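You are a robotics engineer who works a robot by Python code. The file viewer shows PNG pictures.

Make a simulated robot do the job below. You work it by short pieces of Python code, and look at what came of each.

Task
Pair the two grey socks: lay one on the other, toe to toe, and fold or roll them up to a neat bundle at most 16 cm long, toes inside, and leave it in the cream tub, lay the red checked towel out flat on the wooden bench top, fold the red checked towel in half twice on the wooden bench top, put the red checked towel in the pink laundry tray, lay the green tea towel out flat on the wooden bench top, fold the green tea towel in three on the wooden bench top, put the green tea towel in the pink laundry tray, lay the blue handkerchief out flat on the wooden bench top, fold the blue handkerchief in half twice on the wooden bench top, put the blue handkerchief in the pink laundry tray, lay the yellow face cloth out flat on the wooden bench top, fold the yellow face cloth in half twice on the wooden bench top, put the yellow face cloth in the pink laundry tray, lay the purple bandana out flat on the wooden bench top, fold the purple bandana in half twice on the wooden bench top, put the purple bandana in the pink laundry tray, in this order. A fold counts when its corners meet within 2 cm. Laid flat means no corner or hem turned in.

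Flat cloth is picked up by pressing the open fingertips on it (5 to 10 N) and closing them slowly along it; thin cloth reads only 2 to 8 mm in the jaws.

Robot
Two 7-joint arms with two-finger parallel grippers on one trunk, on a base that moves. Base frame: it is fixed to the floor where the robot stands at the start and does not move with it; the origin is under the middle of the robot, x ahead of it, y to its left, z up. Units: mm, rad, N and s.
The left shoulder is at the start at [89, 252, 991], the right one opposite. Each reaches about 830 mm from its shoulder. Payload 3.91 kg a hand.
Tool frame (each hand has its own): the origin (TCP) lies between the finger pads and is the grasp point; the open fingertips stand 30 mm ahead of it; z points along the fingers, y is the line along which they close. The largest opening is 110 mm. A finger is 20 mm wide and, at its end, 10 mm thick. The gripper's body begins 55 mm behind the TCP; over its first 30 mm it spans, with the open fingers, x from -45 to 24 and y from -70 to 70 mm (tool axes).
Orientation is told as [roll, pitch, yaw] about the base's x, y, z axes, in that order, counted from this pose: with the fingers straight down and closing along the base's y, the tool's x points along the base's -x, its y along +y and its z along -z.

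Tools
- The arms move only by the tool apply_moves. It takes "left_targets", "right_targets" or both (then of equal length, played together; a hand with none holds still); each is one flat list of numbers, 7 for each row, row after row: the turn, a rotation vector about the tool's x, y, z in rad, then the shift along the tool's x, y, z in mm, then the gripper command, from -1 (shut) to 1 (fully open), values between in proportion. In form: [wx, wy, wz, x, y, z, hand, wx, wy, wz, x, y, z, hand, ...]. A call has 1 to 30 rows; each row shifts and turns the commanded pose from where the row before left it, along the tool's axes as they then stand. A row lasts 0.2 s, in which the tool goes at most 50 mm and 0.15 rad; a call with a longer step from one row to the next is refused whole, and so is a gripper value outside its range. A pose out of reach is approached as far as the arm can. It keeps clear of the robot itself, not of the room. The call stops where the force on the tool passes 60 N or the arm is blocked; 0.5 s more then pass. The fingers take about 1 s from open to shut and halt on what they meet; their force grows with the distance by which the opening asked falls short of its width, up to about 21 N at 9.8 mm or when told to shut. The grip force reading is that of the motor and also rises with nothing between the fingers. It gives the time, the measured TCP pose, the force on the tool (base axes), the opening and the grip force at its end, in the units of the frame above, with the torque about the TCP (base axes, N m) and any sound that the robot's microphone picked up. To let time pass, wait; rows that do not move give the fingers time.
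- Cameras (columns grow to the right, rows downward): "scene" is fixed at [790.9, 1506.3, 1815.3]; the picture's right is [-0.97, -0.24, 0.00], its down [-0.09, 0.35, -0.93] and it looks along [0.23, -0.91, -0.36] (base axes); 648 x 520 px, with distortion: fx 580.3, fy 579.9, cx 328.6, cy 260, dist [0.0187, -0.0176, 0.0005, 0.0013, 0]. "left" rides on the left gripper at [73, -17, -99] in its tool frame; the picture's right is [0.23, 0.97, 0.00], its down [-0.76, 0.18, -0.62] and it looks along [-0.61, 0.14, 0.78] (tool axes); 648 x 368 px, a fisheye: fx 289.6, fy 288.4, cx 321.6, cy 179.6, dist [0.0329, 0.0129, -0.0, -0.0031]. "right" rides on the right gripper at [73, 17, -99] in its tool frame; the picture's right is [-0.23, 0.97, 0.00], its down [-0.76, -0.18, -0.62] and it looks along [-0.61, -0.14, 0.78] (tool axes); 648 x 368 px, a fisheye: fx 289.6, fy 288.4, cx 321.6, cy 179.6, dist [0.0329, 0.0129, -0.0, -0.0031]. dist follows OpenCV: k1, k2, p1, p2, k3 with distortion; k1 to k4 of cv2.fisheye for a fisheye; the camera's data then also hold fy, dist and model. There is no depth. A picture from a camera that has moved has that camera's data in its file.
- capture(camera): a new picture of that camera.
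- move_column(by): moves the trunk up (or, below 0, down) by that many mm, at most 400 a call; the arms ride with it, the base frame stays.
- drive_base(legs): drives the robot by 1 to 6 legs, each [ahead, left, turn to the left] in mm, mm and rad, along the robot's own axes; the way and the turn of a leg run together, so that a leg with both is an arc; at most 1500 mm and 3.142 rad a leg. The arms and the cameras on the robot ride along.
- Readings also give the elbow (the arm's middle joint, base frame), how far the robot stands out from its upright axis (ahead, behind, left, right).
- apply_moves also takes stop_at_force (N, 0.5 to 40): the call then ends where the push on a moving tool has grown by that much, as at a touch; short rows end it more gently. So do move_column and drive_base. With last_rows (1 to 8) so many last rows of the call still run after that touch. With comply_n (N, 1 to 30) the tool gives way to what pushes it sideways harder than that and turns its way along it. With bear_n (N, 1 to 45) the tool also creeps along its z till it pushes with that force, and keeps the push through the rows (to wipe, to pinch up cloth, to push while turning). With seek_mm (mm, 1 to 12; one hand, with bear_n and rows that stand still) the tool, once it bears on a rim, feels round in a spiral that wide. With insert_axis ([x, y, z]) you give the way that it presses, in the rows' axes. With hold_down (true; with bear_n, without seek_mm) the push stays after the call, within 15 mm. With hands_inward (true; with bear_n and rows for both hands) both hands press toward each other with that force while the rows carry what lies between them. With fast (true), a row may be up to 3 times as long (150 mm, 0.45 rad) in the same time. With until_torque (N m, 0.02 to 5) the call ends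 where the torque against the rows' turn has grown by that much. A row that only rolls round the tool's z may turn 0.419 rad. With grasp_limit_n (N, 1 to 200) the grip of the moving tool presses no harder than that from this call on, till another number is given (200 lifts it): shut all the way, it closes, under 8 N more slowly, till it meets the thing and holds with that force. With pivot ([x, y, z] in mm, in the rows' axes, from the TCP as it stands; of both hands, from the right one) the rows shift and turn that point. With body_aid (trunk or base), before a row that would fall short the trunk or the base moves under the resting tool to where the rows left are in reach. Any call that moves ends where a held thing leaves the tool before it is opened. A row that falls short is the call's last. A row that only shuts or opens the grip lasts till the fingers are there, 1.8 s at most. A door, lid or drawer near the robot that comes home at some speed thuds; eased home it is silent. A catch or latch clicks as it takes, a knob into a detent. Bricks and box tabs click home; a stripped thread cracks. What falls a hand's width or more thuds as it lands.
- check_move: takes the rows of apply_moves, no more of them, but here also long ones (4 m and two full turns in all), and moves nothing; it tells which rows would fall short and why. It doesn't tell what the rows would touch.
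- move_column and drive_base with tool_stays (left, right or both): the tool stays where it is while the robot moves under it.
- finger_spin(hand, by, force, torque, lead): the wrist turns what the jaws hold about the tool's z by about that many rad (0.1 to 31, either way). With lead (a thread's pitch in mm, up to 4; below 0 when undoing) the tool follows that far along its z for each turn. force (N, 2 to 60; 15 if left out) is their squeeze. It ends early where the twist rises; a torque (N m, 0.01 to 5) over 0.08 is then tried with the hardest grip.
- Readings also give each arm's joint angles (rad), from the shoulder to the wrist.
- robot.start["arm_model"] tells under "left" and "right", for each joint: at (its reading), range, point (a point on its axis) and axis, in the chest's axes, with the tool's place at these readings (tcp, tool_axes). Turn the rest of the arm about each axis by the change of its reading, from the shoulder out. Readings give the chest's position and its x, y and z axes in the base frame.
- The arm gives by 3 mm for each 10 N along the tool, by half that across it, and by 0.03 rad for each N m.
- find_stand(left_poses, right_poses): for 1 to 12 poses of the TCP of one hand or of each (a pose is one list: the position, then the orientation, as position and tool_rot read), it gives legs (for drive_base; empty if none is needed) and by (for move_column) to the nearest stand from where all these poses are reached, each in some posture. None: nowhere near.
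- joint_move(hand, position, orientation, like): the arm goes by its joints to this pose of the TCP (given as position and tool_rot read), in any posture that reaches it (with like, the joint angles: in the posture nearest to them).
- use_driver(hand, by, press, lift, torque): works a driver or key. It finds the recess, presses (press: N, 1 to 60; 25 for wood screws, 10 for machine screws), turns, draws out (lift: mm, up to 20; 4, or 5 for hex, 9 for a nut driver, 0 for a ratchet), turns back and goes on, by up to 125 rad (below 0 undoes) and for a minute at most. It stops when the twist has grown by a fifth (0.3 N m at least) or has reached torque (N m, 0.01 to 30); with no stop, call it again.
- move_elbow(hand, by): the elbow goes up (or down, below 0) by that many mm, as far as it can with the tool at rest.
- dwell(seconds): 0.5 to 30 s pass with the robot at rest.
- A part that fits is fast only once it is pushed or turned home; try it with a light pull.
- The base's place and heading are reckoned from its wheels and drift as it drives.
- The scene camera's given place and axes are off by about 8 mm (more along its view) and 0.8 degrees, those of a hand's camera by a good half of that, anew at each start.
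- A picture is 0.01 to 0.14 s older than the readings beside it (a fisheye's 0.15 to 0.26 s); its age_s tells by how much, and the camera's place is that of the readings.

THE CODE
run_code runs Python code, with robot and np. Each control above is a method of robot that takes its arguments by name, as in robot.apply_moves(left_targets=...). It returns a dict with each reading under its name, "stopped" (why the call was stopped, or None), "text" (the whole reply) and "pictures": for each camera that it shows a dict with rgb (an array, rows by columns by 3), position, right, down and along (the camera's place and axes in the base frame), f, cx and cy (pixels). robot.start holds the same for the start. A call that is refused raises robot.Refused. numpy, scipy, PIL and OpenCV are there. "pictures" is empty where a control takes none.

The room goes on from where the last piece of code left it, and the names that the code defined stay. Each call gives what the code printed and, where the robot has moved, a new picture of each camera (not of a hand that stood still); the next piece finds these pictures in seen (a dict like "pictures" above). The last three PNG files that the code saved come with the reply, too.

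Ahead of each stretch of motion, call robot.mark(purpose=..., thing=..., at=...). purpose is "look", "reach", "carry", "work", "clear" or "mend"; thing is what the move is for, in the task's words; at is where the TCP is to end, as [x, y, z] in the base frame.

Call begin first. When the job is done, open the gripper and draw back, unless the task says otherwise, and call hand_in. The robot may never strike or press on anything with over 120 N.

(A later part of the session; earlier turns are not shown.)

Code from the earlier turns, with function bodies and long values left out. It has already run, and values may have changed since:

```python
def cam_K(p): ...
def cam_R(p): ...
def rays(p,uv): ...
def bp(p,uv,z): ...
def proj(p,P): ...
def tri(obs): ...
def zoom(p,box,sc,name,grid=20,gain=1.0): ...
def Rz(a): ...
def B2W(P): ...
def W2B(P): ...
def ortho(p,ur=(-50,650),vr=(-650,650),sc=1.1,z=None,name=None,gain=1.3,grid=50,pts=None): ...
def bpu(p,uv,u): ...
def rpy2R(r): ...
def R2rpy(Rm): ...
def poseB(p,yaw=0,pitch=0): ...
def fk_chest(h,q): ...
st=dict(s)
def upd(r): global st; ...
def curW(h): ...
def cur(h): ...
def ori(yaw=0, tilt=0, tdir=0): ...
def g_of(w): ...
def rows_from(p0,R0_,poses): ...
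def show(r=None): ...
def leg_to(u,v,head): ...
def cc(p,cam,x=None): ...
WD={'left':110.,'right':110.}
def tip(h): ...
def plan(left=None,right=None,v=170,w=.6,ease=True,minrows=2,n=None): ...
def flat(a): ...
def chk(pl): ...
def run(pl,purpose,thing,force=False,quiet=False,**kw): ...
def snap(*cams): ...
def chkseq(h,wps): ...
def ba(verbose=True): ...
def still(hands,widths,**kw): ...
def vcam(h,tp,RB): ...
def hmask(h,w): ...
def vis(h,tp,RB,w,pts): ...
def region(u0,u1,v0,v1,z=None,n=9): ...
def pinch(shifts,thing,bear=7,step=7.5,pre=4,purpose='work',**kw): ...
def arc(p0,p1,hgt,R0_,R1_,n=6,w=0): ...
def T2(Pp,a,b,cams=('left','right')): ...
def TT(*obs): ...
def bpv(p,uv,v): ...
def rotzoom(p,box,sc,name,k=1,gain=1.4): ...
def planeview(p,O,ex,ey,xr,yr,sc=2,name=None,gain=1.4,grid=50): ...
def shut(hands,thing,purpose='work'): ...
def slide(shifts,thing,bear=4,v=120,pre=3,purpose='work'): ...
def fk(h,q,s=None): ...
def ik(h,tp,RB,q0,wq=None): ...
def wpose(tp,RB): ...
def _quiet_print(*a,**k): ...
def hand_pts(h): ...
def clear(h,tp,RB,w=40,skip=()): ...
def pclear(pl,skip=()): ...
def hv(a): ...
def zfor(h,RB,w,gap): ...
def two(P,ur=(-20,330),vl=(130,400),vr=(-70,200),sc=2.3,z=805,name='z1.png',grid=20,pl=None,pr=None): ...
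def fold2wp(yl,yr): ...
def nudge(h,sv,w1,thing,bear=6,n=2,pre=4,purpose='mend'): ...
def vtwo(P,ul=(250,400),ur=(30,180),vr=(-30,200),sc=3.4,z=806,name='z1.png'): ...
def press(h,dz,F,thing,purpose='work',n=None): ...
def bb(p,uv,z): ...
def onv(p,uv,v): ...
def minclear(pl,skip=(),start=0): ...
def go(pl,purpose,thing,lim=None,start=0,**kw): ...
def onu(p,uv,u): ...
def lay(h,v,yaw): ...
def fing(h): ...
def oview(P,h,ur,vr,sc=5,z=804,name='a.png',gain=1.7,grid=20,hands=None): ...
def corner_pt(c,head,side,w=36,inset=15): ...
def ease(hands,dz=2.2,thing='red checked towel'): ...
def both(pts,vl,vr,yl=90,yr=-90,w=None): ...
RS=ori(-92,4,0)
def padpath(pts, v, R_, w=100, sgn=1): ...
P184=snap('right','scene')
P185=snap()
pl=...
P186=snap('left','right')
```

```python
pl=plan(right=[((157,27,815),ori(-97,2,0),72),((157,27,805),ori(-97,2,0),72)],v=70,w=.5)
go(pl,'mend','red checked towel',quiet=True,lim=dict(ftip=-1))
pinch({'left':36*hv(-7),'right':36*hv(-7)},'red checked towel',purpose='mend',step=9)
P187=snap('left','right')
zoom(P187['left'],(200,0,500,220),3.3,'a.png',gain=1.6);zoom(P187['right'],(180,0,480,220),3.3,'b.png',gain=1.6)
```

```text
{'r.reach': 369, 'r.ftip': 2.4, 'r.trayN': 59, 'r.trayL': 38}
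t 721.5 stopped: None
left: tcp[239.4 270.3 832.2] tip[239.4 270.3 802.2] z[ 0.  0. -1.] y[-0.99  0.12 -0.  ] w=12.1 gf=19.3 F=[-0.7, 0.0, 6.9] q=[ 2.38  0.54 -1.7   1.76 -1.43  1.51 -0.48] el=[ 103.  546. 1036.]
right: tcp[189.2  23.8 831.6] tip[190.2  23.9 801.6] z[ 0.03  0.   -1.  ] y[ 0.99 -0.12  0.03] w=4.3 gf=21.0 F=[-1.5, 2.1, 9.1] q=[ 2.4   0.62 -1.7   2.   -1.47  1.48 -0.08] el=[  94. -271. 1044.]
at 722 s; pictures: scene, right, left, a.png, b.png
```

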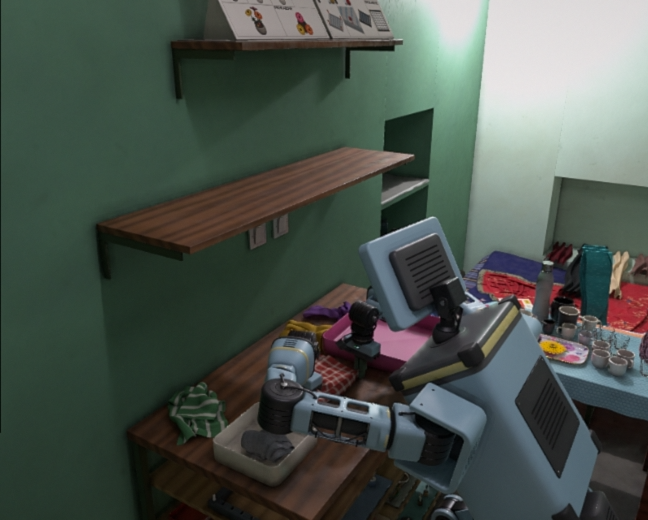

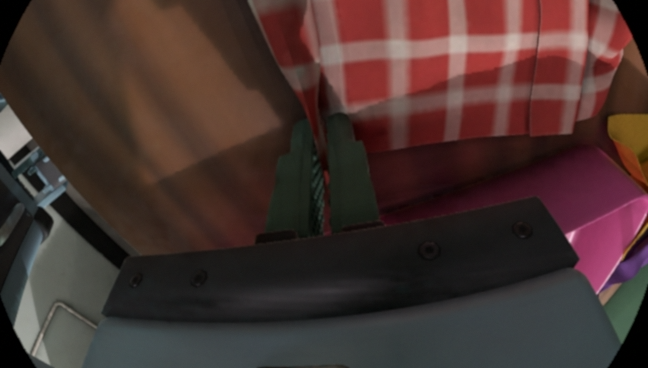

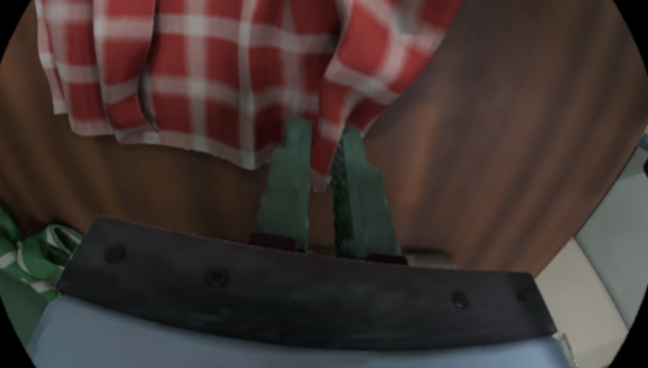

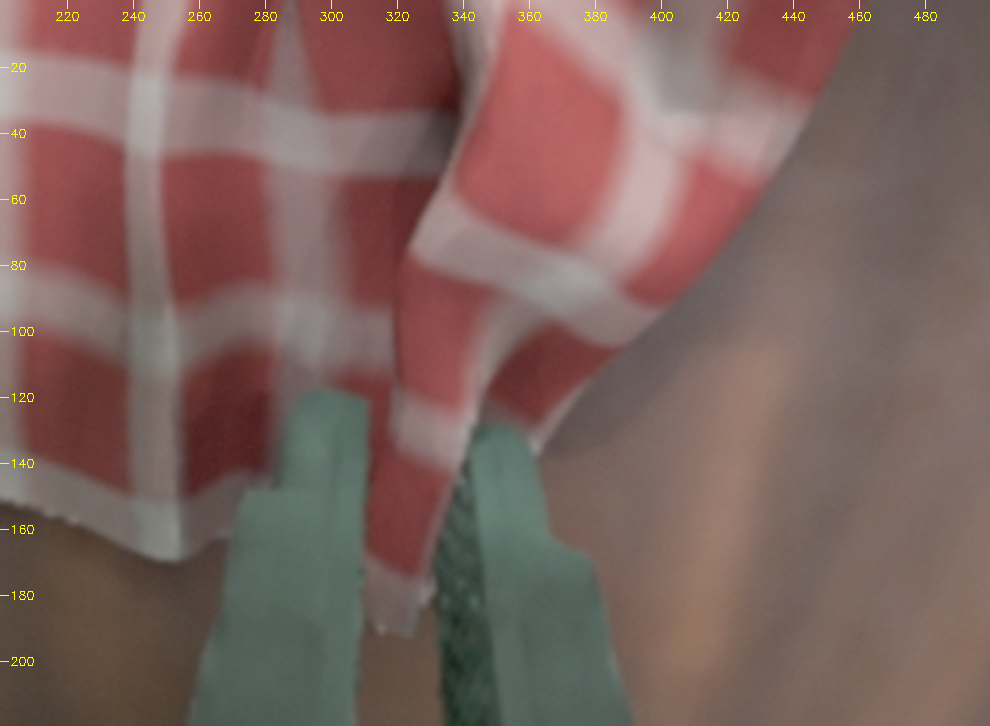

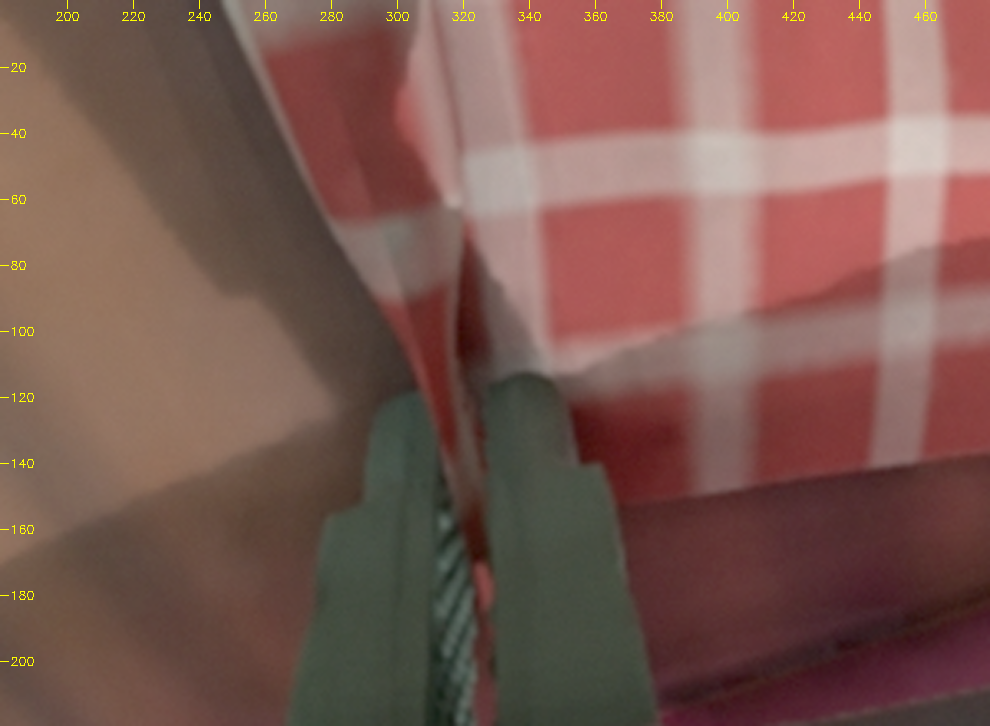

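```python
pl=plan(left=[((241,270,820),None,None),((270,280,930),ori(87,-3,0),None),((290,290,1060),ori(90,-6,0),None)],
        right=[((192,24,820),None,None),((245,32,930),ori(-93,-3,0),None),((290,38,1060),ori(-90,-6,0),None)],v=170,w=.5)
go(pl,'mend','red checked towel',lim=dict(ftip=-2))
P188=snap()
zoom(P188['scene'],(240,260,380,420),6,'a.png',gain=1.5)
zoom(P188['left'],(200,0,460,180),4,'b.png',gain=1.6);zoom(P188['right'],(190,0,450,180),4,'c.png',gain=1.6)
```

```text
{'l.reach': 589, 'l.shelf': 51, 'l.ftip': 10.1, 'l.tub': 38, 'r.reach': 595, 'r.shelf': 51, 'r.ftip': 9.5, 'r.trayL': 42}
rows 10
t 724.1 stopped: None
left: tcp[ 294.2  290.5 1088.3] tip[ 290.9  290.3 1058.5] z[-0.11 -0.01 -0.99] y[-0.99 -0.    0.11] w=11.9 gf=18.6 F=[-0.6, 0.1, -1.1] q=[ 2.73  0.28 -1.61  0.98 -1.11  2.02 -0.78] el=[  91.  466. 1156.]
right: tcp[ 295.    36.4 1086.2] tip[ 292.    36.3 1056.3] z[-0.1 -0.  -1. ] y[ 1.  -0.  -0.1] w=4.2 gf=20.8 F=[0.1, 0.2, 0.7] q=[ 2.73  0.22 -1.59  0.95 -1.12  2.01 -0.74] el=[  96. -145. 1156.]
at 725 s; pictures: scene, right, left, a.png, b.png, c.png
```

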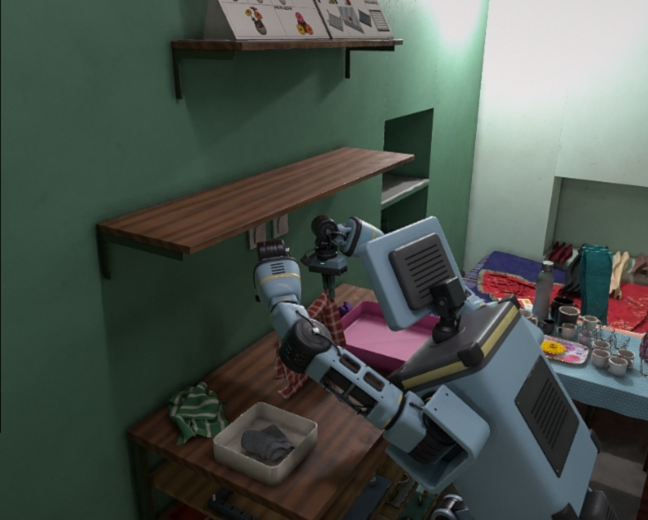

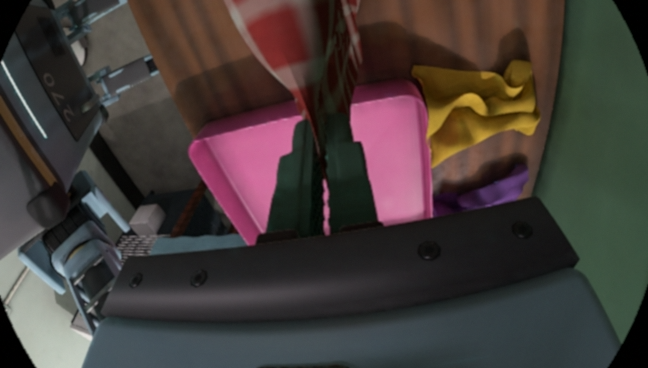

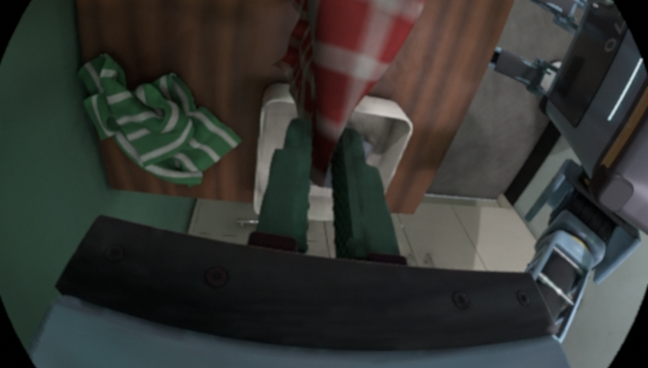

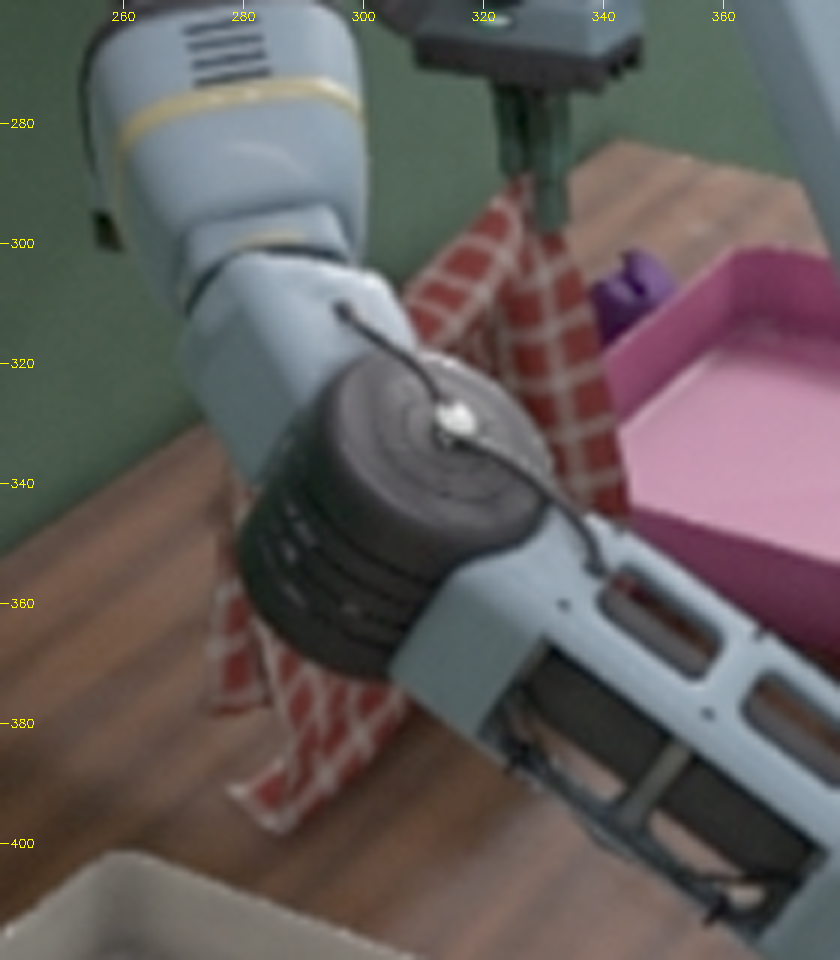

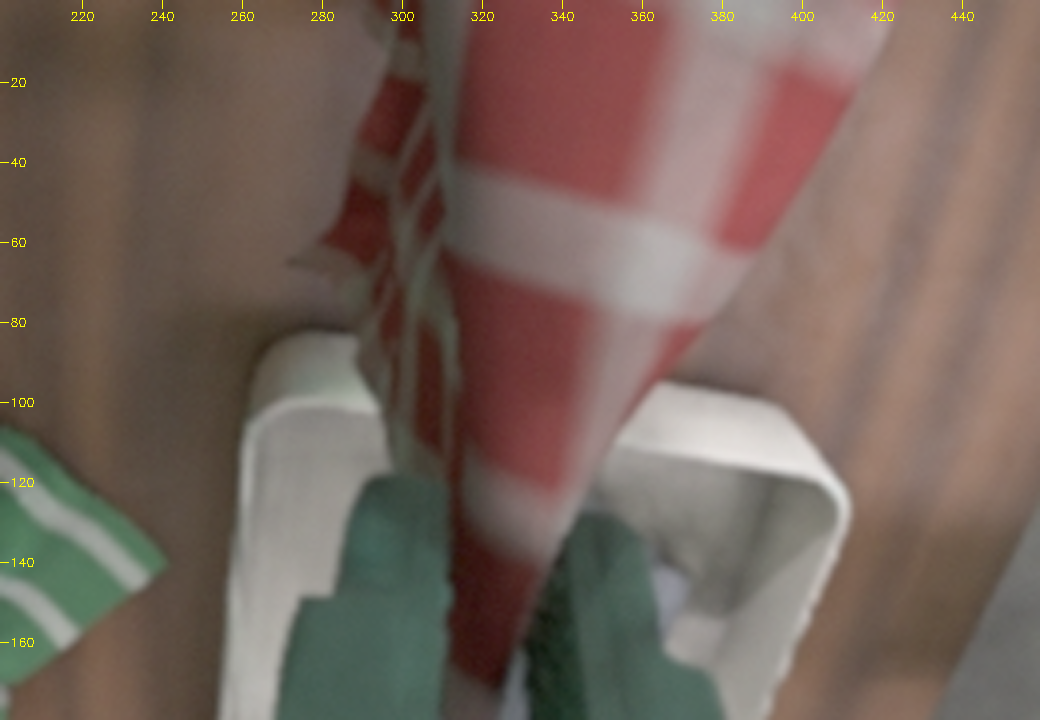

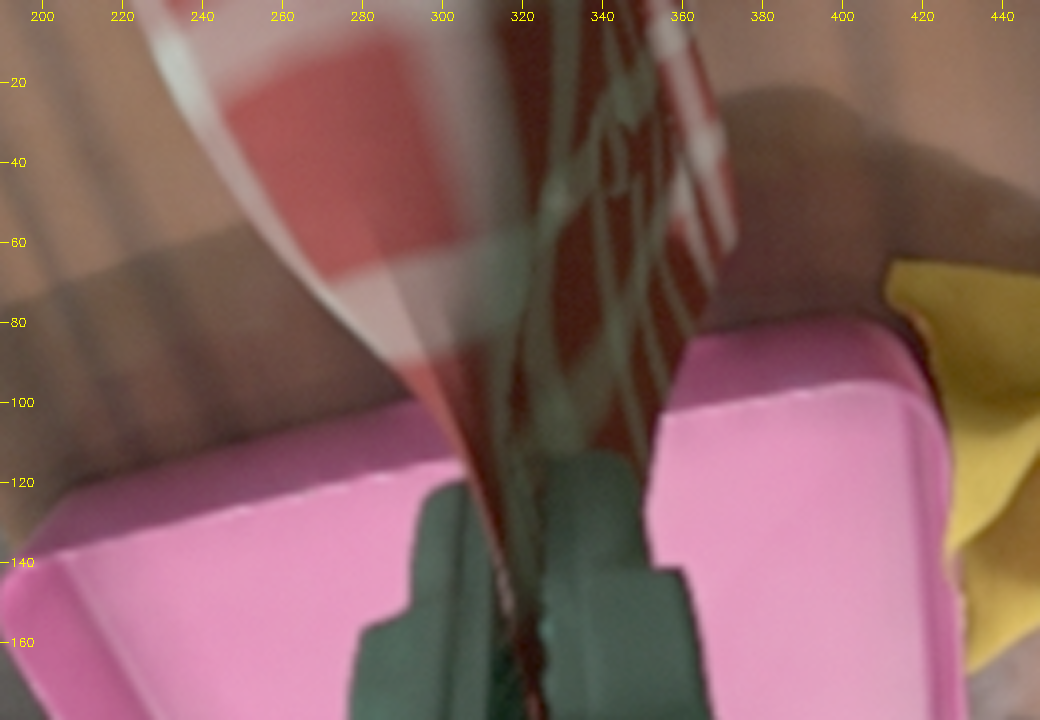

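```python
pl=plan(**both([(375,1035,18),(372,1003,18),(335,985,15),(280,940,10),(222,880,5),(188,835,2),(178,808,0)],296,44),v=150,w=.5)
go(pl,'mend','red checked towel')
P189=snap()
oview(P189,'left',(110,420),(200,360),3.2,z=804,name='a.png',grid=20);oview(P189,'right',(90,420),(-30,130),3.2,z=804,name='b.png')
```

```text
{'l.reach': 600, 'l.shelf': 52, 'l.ftip': 7.0, 'l.tub': 25, 'r.reach': 607, 'r.shelf': 54, 'r.ftip': 7.0, 'r.trayL': 56}
rows 17
t 729.9 stopped: None
left: tcp[179.6 297.7 835.2] tip[179.7 297.9 805.2] z[ 0.    0.01 -1.  ] y[-1.  0. -0.] w=12.0 gf=19.3 F=[0.9, -0.3, 2.5] q=[ 2.5   0.67 -1.8   2.04 -1.39  1.43 -0.24] el=[  75.  585. 1063.]
right: tcp[176.9  45.4 840.2] tip[176.9  45.6 810.2] z[-0.    0.01 -1.  ] y[ 1.  0. -0.] w=4.2 gf=20.3 F=[-1.0, -0.4, -0.5] q=[ 2.48  0.55 -1.76  2.   -1.37  1.43 -0.16] el=[  98. -252. 1065.]
at 730 s; pictures: scene, right, left, a.png, b.png
```

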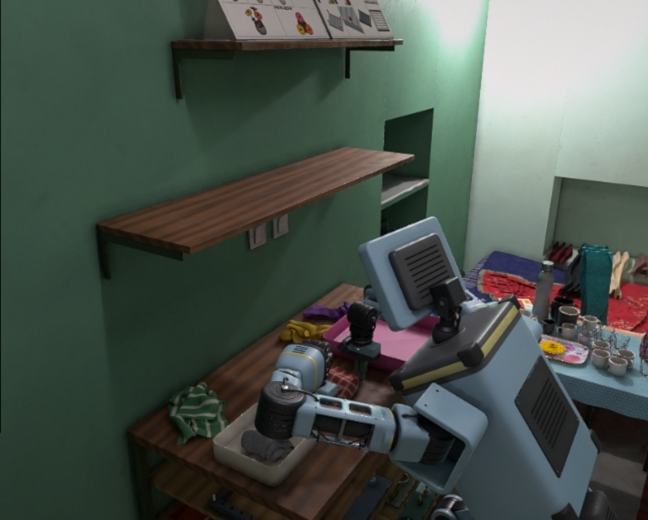

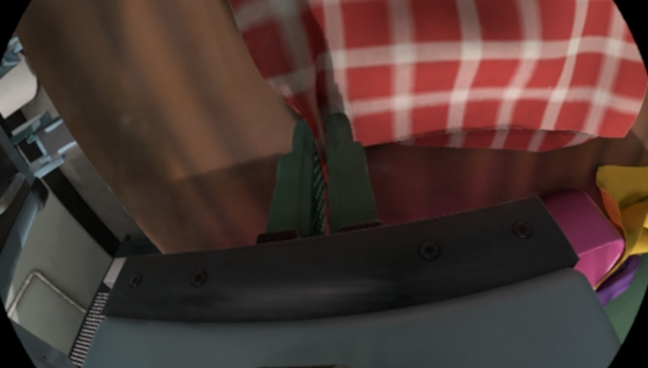

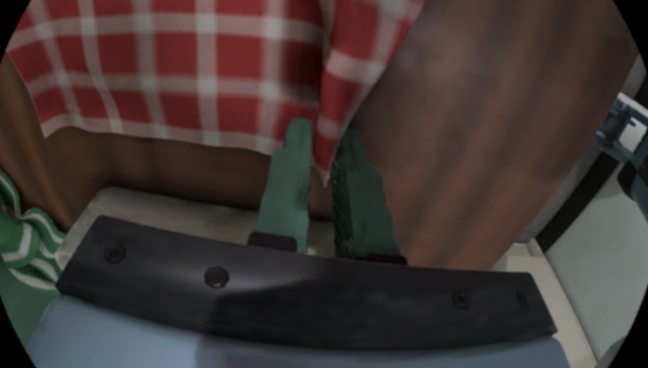

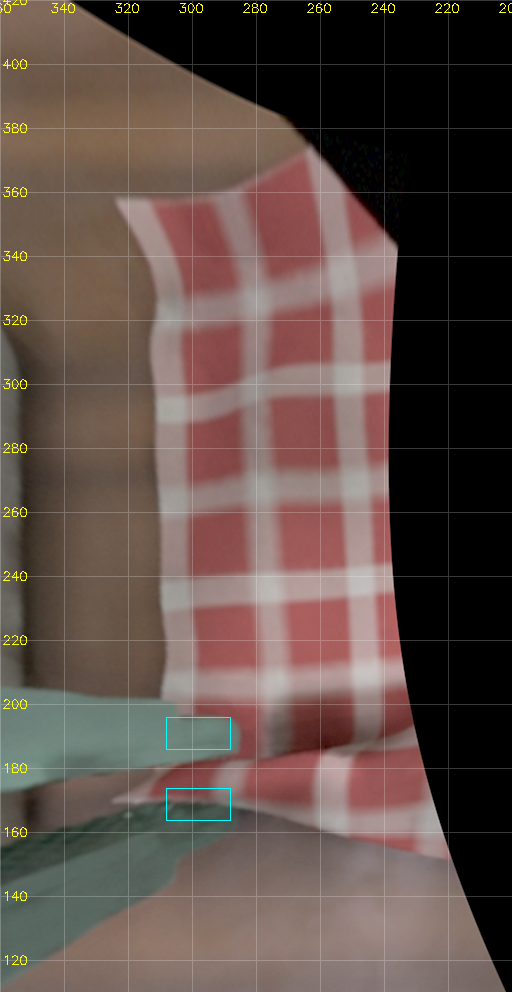

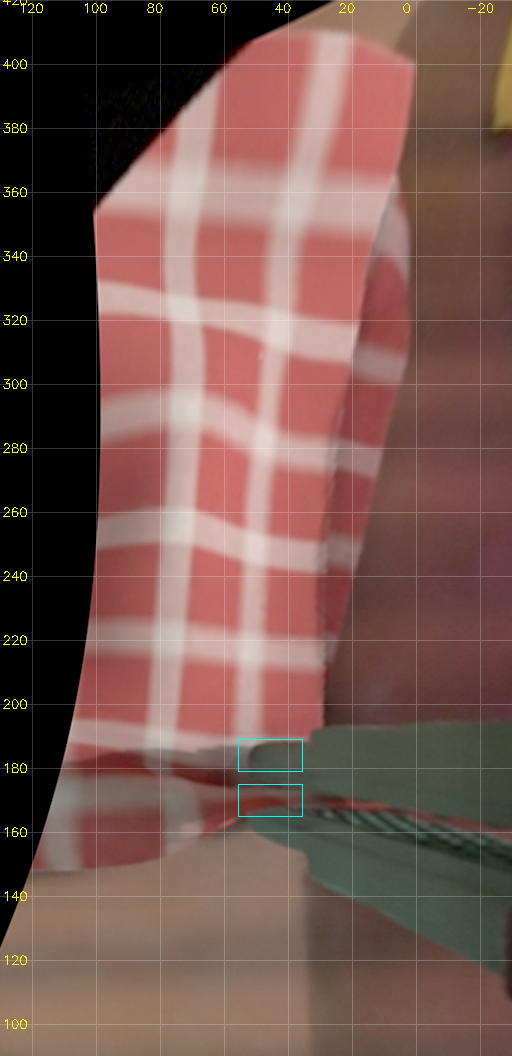

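```python
def unpinch(spec,thing,w1=60,bear=6,n=6,pre=3,purpose='clear',over=0):
    # spec: hand -> heading (deg) in which the free finger travels; the other finger stays
    a={}
    for h,hd in spec.items():
        w0=float(st[h+'_width']);d=cur(h)[1].T@((w1-w0)/2*hv(hd))/n
        a[h+'_targets']=flat([[0]*6+[-1]]*pre+[[0,0,0,*d,g_of(w0+(w1-w0)*(i+1)/n)] for i in range(n)]+[[0]*6+[g_of(w1)]]);WD[h]=w1
    h=next(iter(spec));robot.mark(purpose=purpose,thing=thing,at=flat(B2W(cur(h)[0]+w1/2*hv(spec[h]))))
    upd(robot.apply_moves(**a,bear_n=bear));show()
unpinch({'left':180,'right':180},'red checked towel',w1=70,pre=4,purpose='mend')
P190=snap()
oview(P190,'left',(90,420),(200,360),3.2,z=804,name='a.png',grid=20);oview(P190,'right',(90,420),(-30,130),3.2,z=804,name='b.png')
```

```text
t 732.5 stopped: None
left: tcp[149.9 297.8 832. ] tip[150.3 297.8 802. ] z[ 0.01 -0.   -1.  ] y[-1.    0.   -0.01] w=70.6 gf=1.1 F=[2.2, 1.0, 6.2] q=[ 2.5   0.7  -1.79  2.15 -1.41  1.42 -0.16] el=[  68.  591. 1063.]
right: tcp[143.8  46.3 832.4] tip[143.8  46.3 802.4] z[ 0.  0. -1.] y[ 1. -0.  0.] w=70.8 gf=0.7 F=[0.9, -1.8, 6.7] q=[ 2.48  0.57 -1.76  2.11 -1.4   1.42 -0.06] el=[  97. -256. 1062.]
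at 732 s; pictures: scene, right, left, a.png, b.png
```

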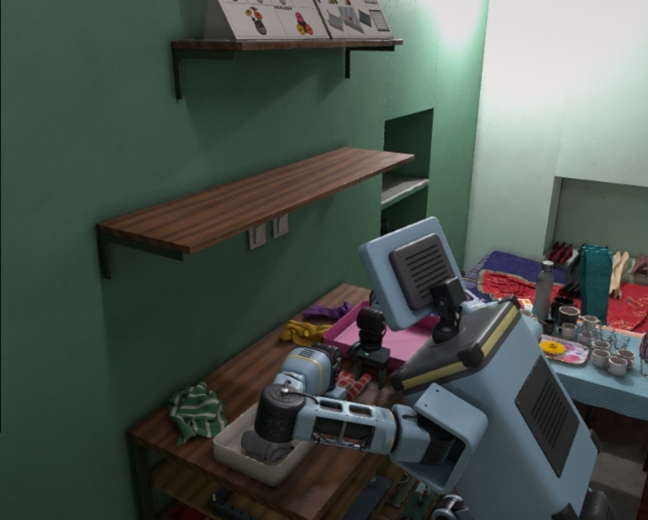

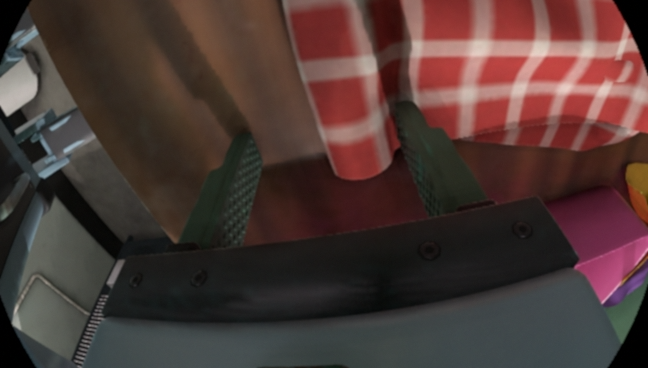

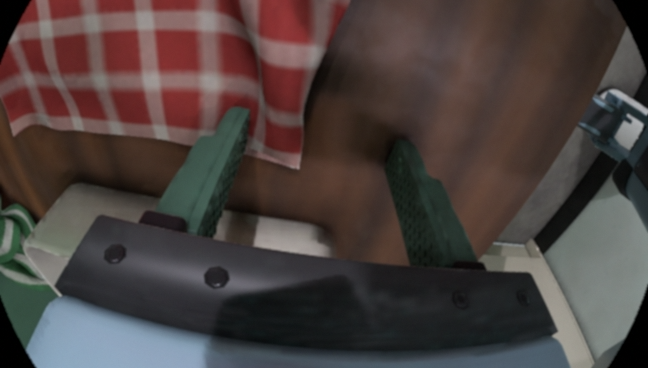

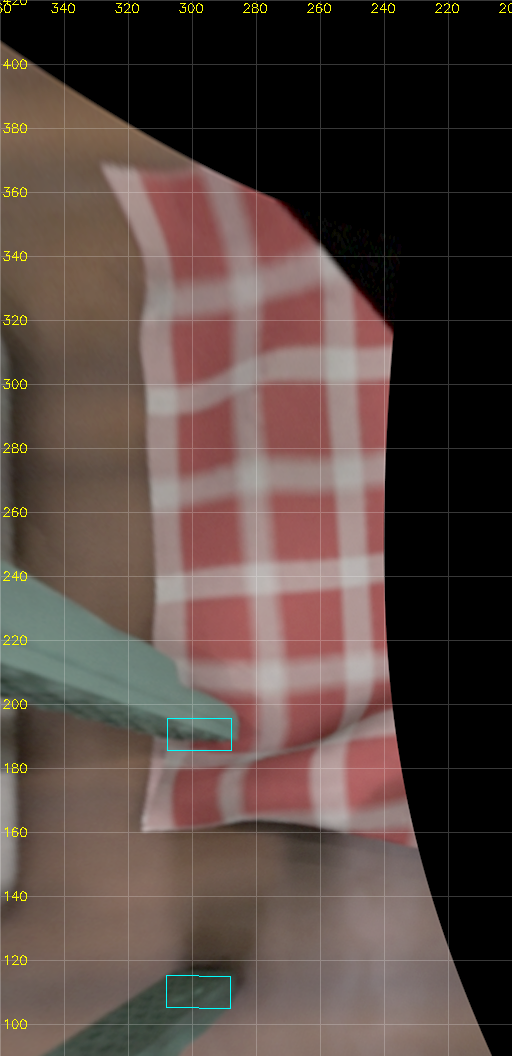

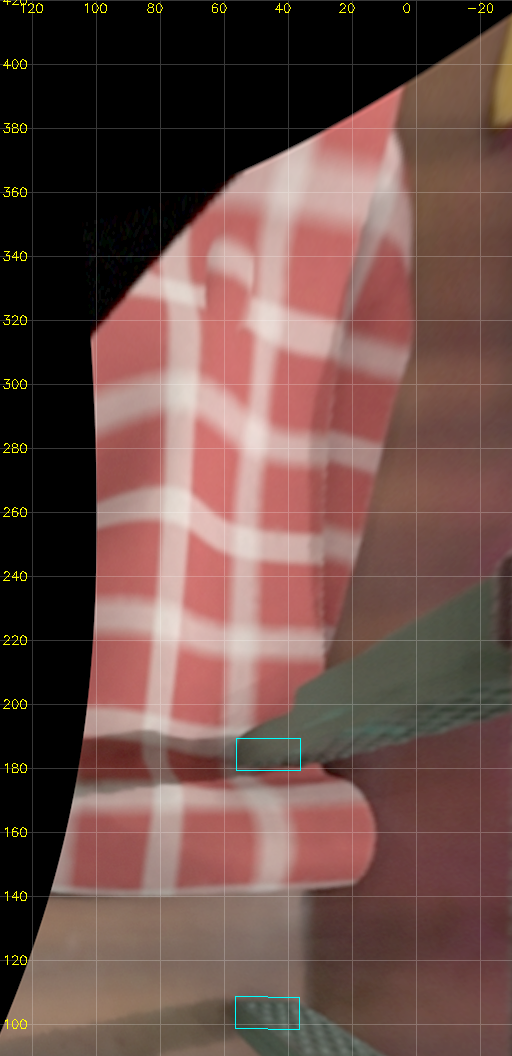

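```python
pl=plan(left=[((152,298,840),None,None),((250,275,905),ori(90,-8,0),50)],right=[((146,46,840),None,None),((250,60,905),ori(-90,-8,0),50)],v=170,w=.5)
go(pl,'mend','red checked towel',lim=dict(ftip=-2))
P191=snap()
oview(P191,'left',(110,420),(190,350),3.2,z=804,name='a.png',grid=20);oview(P191,'right',(110,420),(-30,140),3.2,z=804,name='b.png')
zoom(P191['scene'],(260,330,390,440),7,'c.png',gain=1.5)
```

```text
{'l.reach': 503, 'l.ftip': 9.9, 'l.tub': 28, 'r.reach': 514, 'r.ftip': 10.6, 'r.trayL': 59}
rows 7
t 734.6 stopped: None
left: tcp[254.8 275.1 929.3] tip[250.3 275.2 899.7] z[-0.15  0.   -0.99] y[-0.99  0.    0.15] w=50.6 gf=0.0 F=[0.2, -0.2, -0.5] q=[ 2.54  0.46 -1.69  1.51 -1.14  1.71 -0.53] el=[ 103.  523. 1092.]
right: tcp[252.   59.  931.9] tip[247.5  59.1 902.2] z[-0.15  0.   -0.99] y[ 0.99  0.01 -0.15] w=50.0 gf=0.0 F=[0.0, -0.1, -0.8] q=[ 2.52  0.38 -1.65  1.47 -1.15  1.71 -0.48] el=[ 115. -199. 1089.]
at 735 s; pictures: scene, right, left, a.png, b.png, c.png
```

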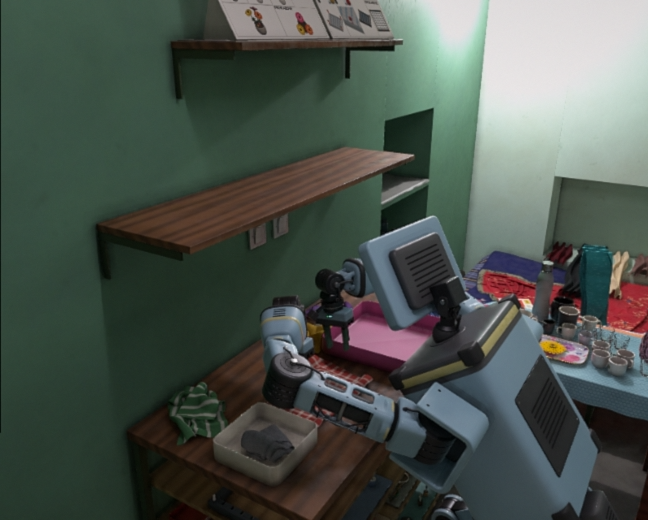

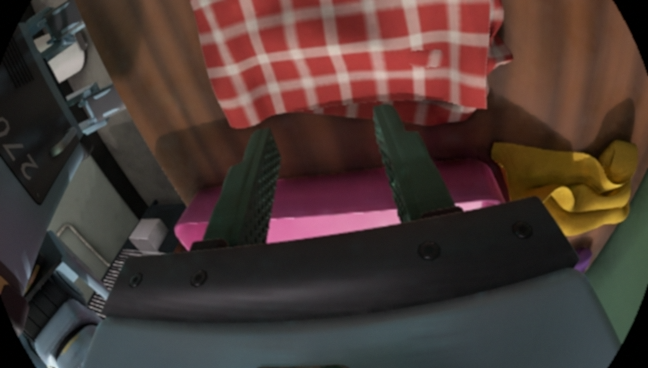

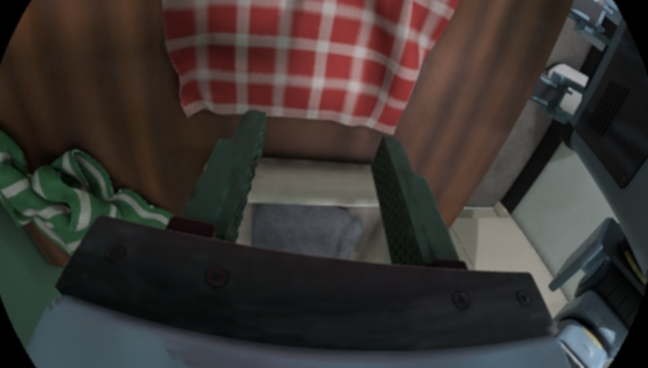

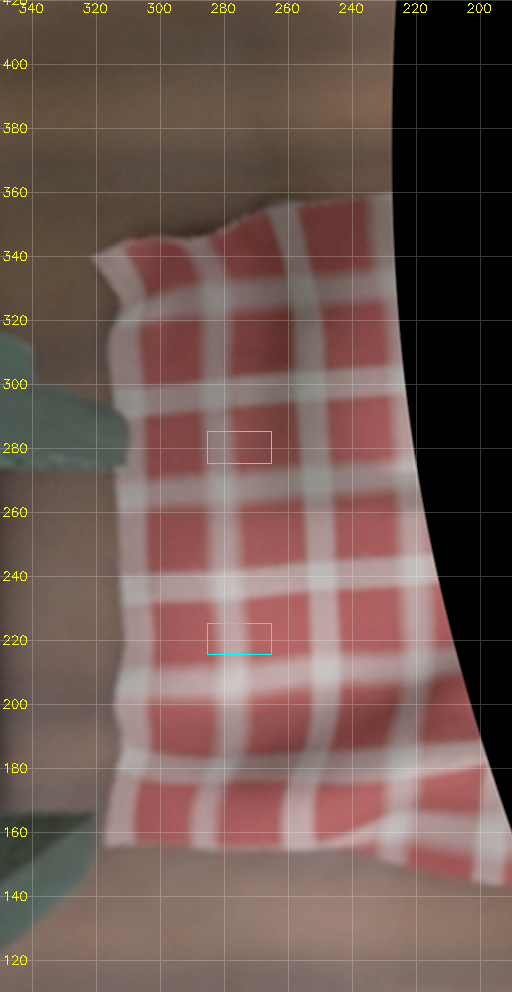

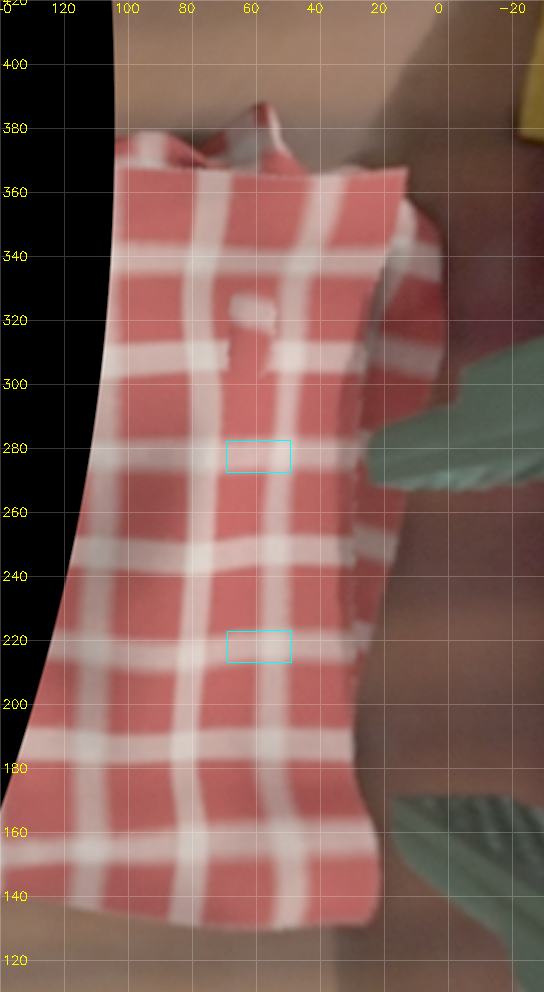

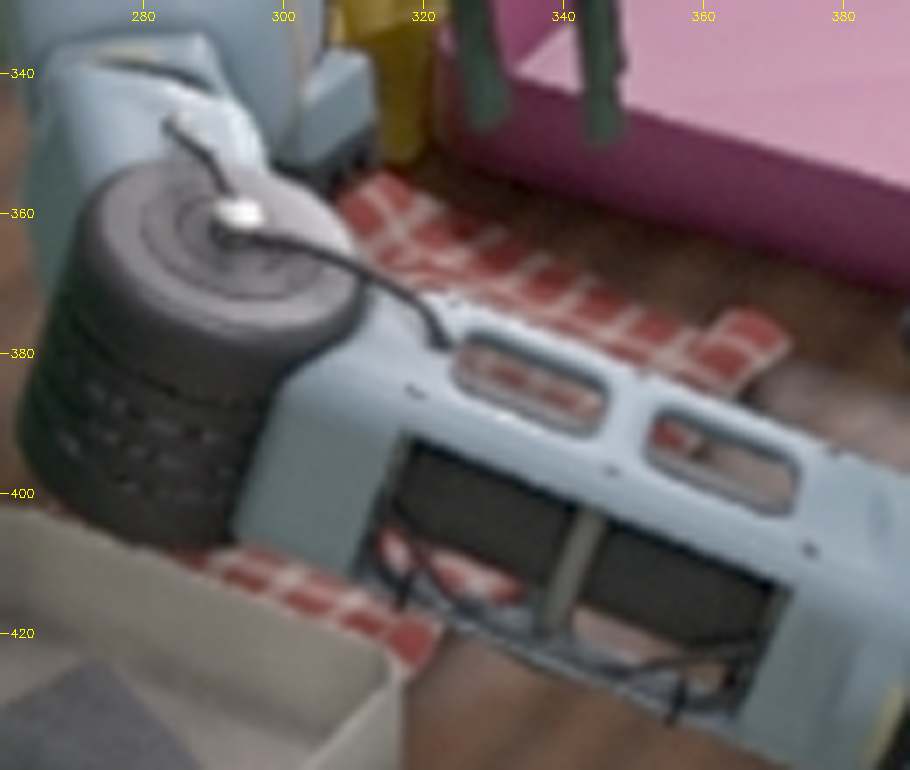

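```python
zoom(P191['right'],(380,20,540,150),6.5,'a.png',gain=1.5)
zoom(P191['left'],(150,0,310,140),6.5,'b.png',gain=1.6)
zoom(P189['right'],(480,40,648,180),6,'c.png',gain=1.6)
```

```text
at 735 s; pictures: a.png, b.png, c.png
```

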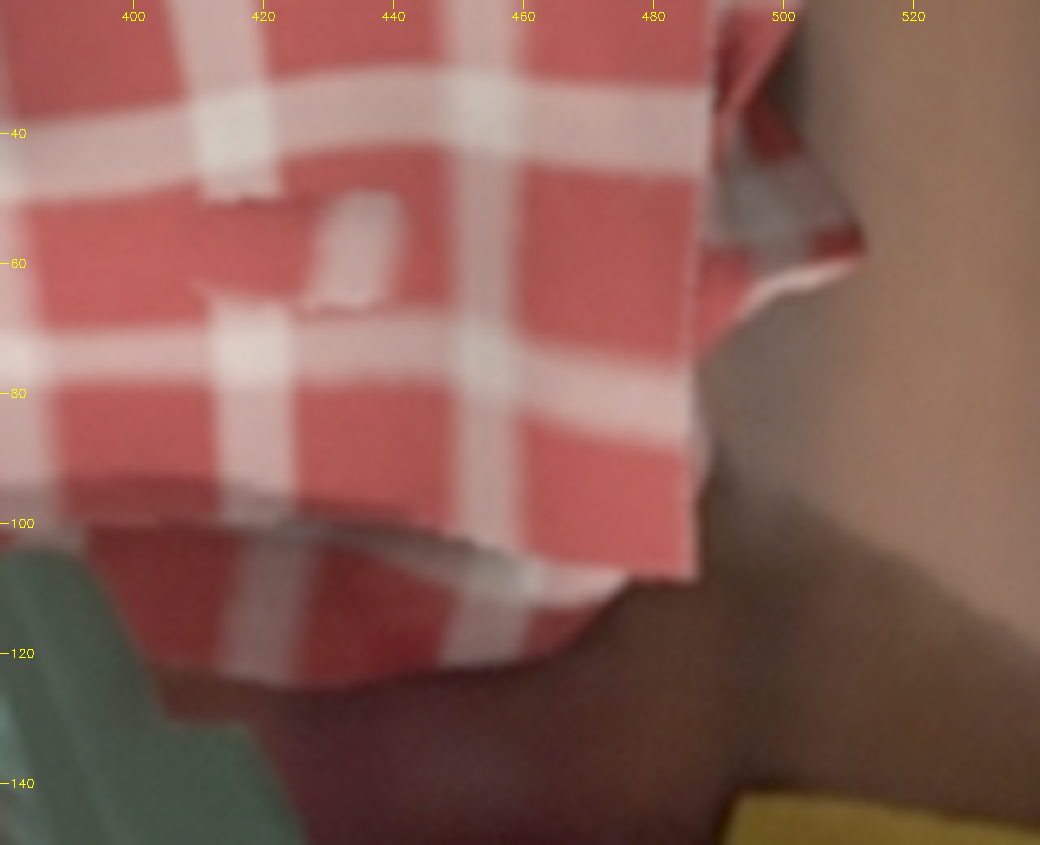

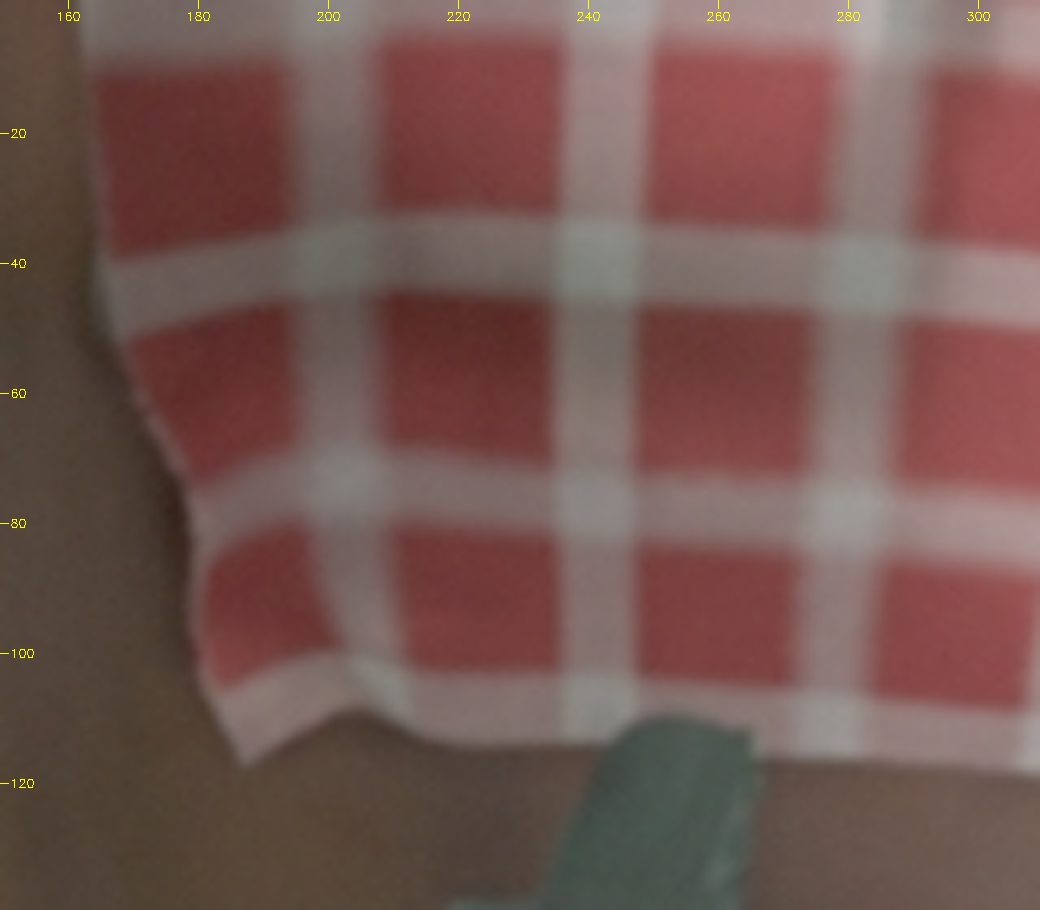

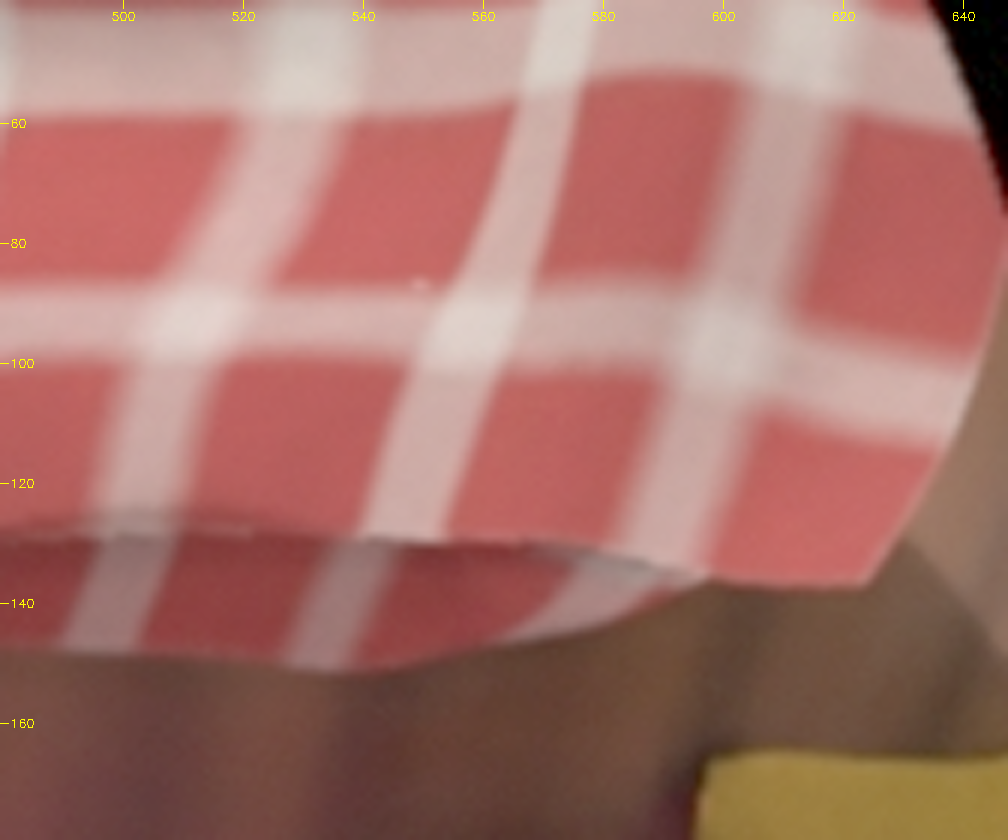

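```python
zoom(P189['left'],(0,20,160,160),6.5,'a.png',gain=1.6)
R1=P189['right'];R2=P191['right'];L1=P189['left'];L2=P191['left']
for a,b in [((624,136),(486,108)),((636,107),(486,82)),((600,98),(454,74)),((590,134),(455,102)),((610,50),(453,37)),((555,94),(418,73))]:
    print('R',TT((R1,'right',a),(R2,'right',b)))
print('L',TT((L1,'left',(45,137)),(L2,'left',(187,117))))
```

```text
R (array([356.,  27., 832.]), [1.4, 1.4])
R (array([354.,  49., 835.]), [1.7, 1.7])
R (array([333.,  51., 823.]), [2.5, 2.5])
R (array([334.,  27., 822.]), [2.9, 2.9])
R (array([333.,  79., 823.]), [2.4, 2.4])
R (array([307.,  50., 811.]), [2.3, 2.3])
L (array([336., 311., 820.]), [1.0, 1.0])
at 735 s; pictures: a.png
```

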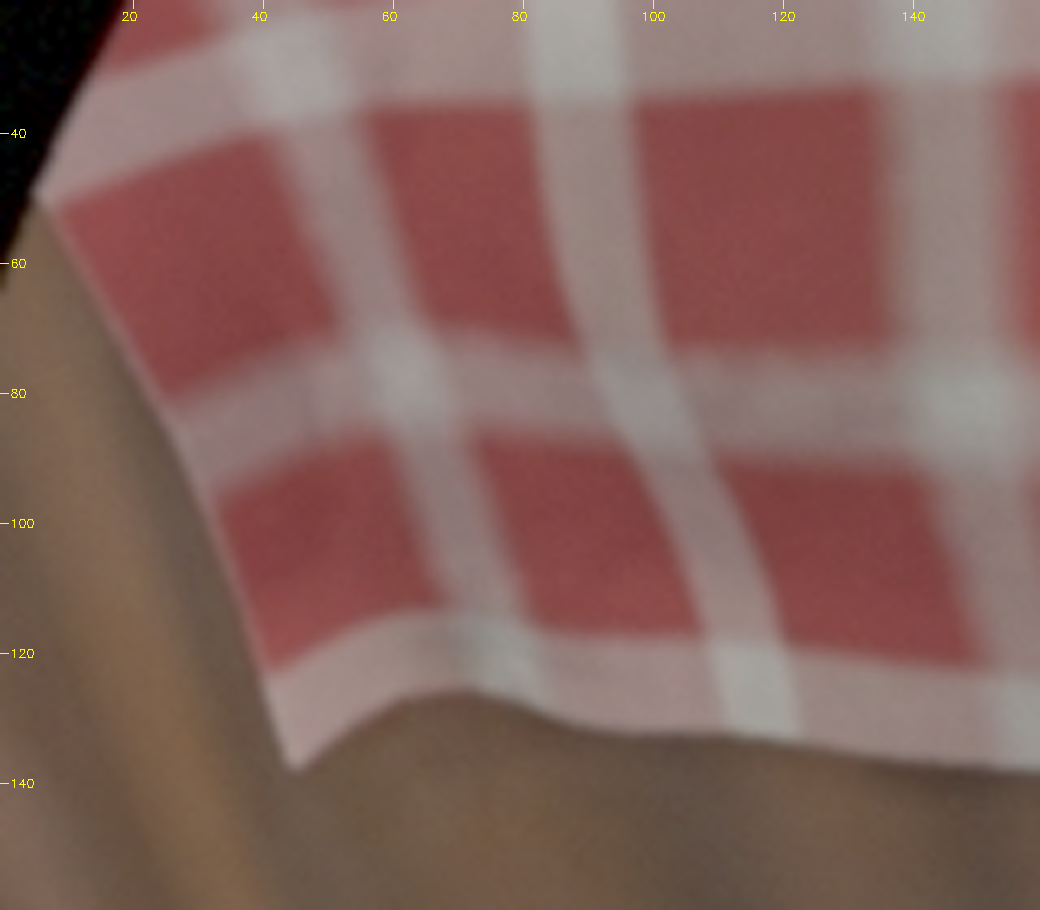

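```python
RR=ori(-90,-15,0);RL=ori(94,-3,0)
pl=plan(left=[((331,294,850),RL,42),((333,296,812),RL,42)],right=[((356,42,862),RR,36),((355,42,820),RR,36)],v=120,w=.5)
go(pl,'mend','red checked towel')
P192=snap('left','right')
zoom(P192['left'],(220,20,460,220),4,'a.png',gain=1.6);zoom(P192['right'],(200,20,440,220),4,'b.png',gain=1.6)
```

```text
{'l.reach': 549, 'l.ftip': 9.3, 'l.tub': 29, 'r.reach': 624, 'r.ftip': 11.8, 'r.trayL': 57, 'r.trayF': 57}
rows 9
t 737.0 stopped: None
left: tcp[335.2 295.4 842. ] tip[333.6 295.4 812. ] z[-0.05  0.   -1.  ] y[-1.   -0.07  0.05] w=42.1 gf=0.1 F=[0.0, 0.1, -0.1] q=[ 2.38  0.4  -1.77  1.28 -1.33  1.54 -0.66] el=[ 118.  506. 1048.]
right: tcp[365.3  40.8 849. ] tip[357.7  40.8 820. ] z[-0.25  0.   -0.97] y[ 0.97 -0.   -0.25] w=36.6 gf=0.0 F=[0.1, 0.7, 0.1] q=[ 2.31  0.1  -1.72  0.69 -1.25  1.78 -0.97] el=[ 140. -103. 1029.]
at 737 s; pictures: scene, right, left, a.png, b.png
```

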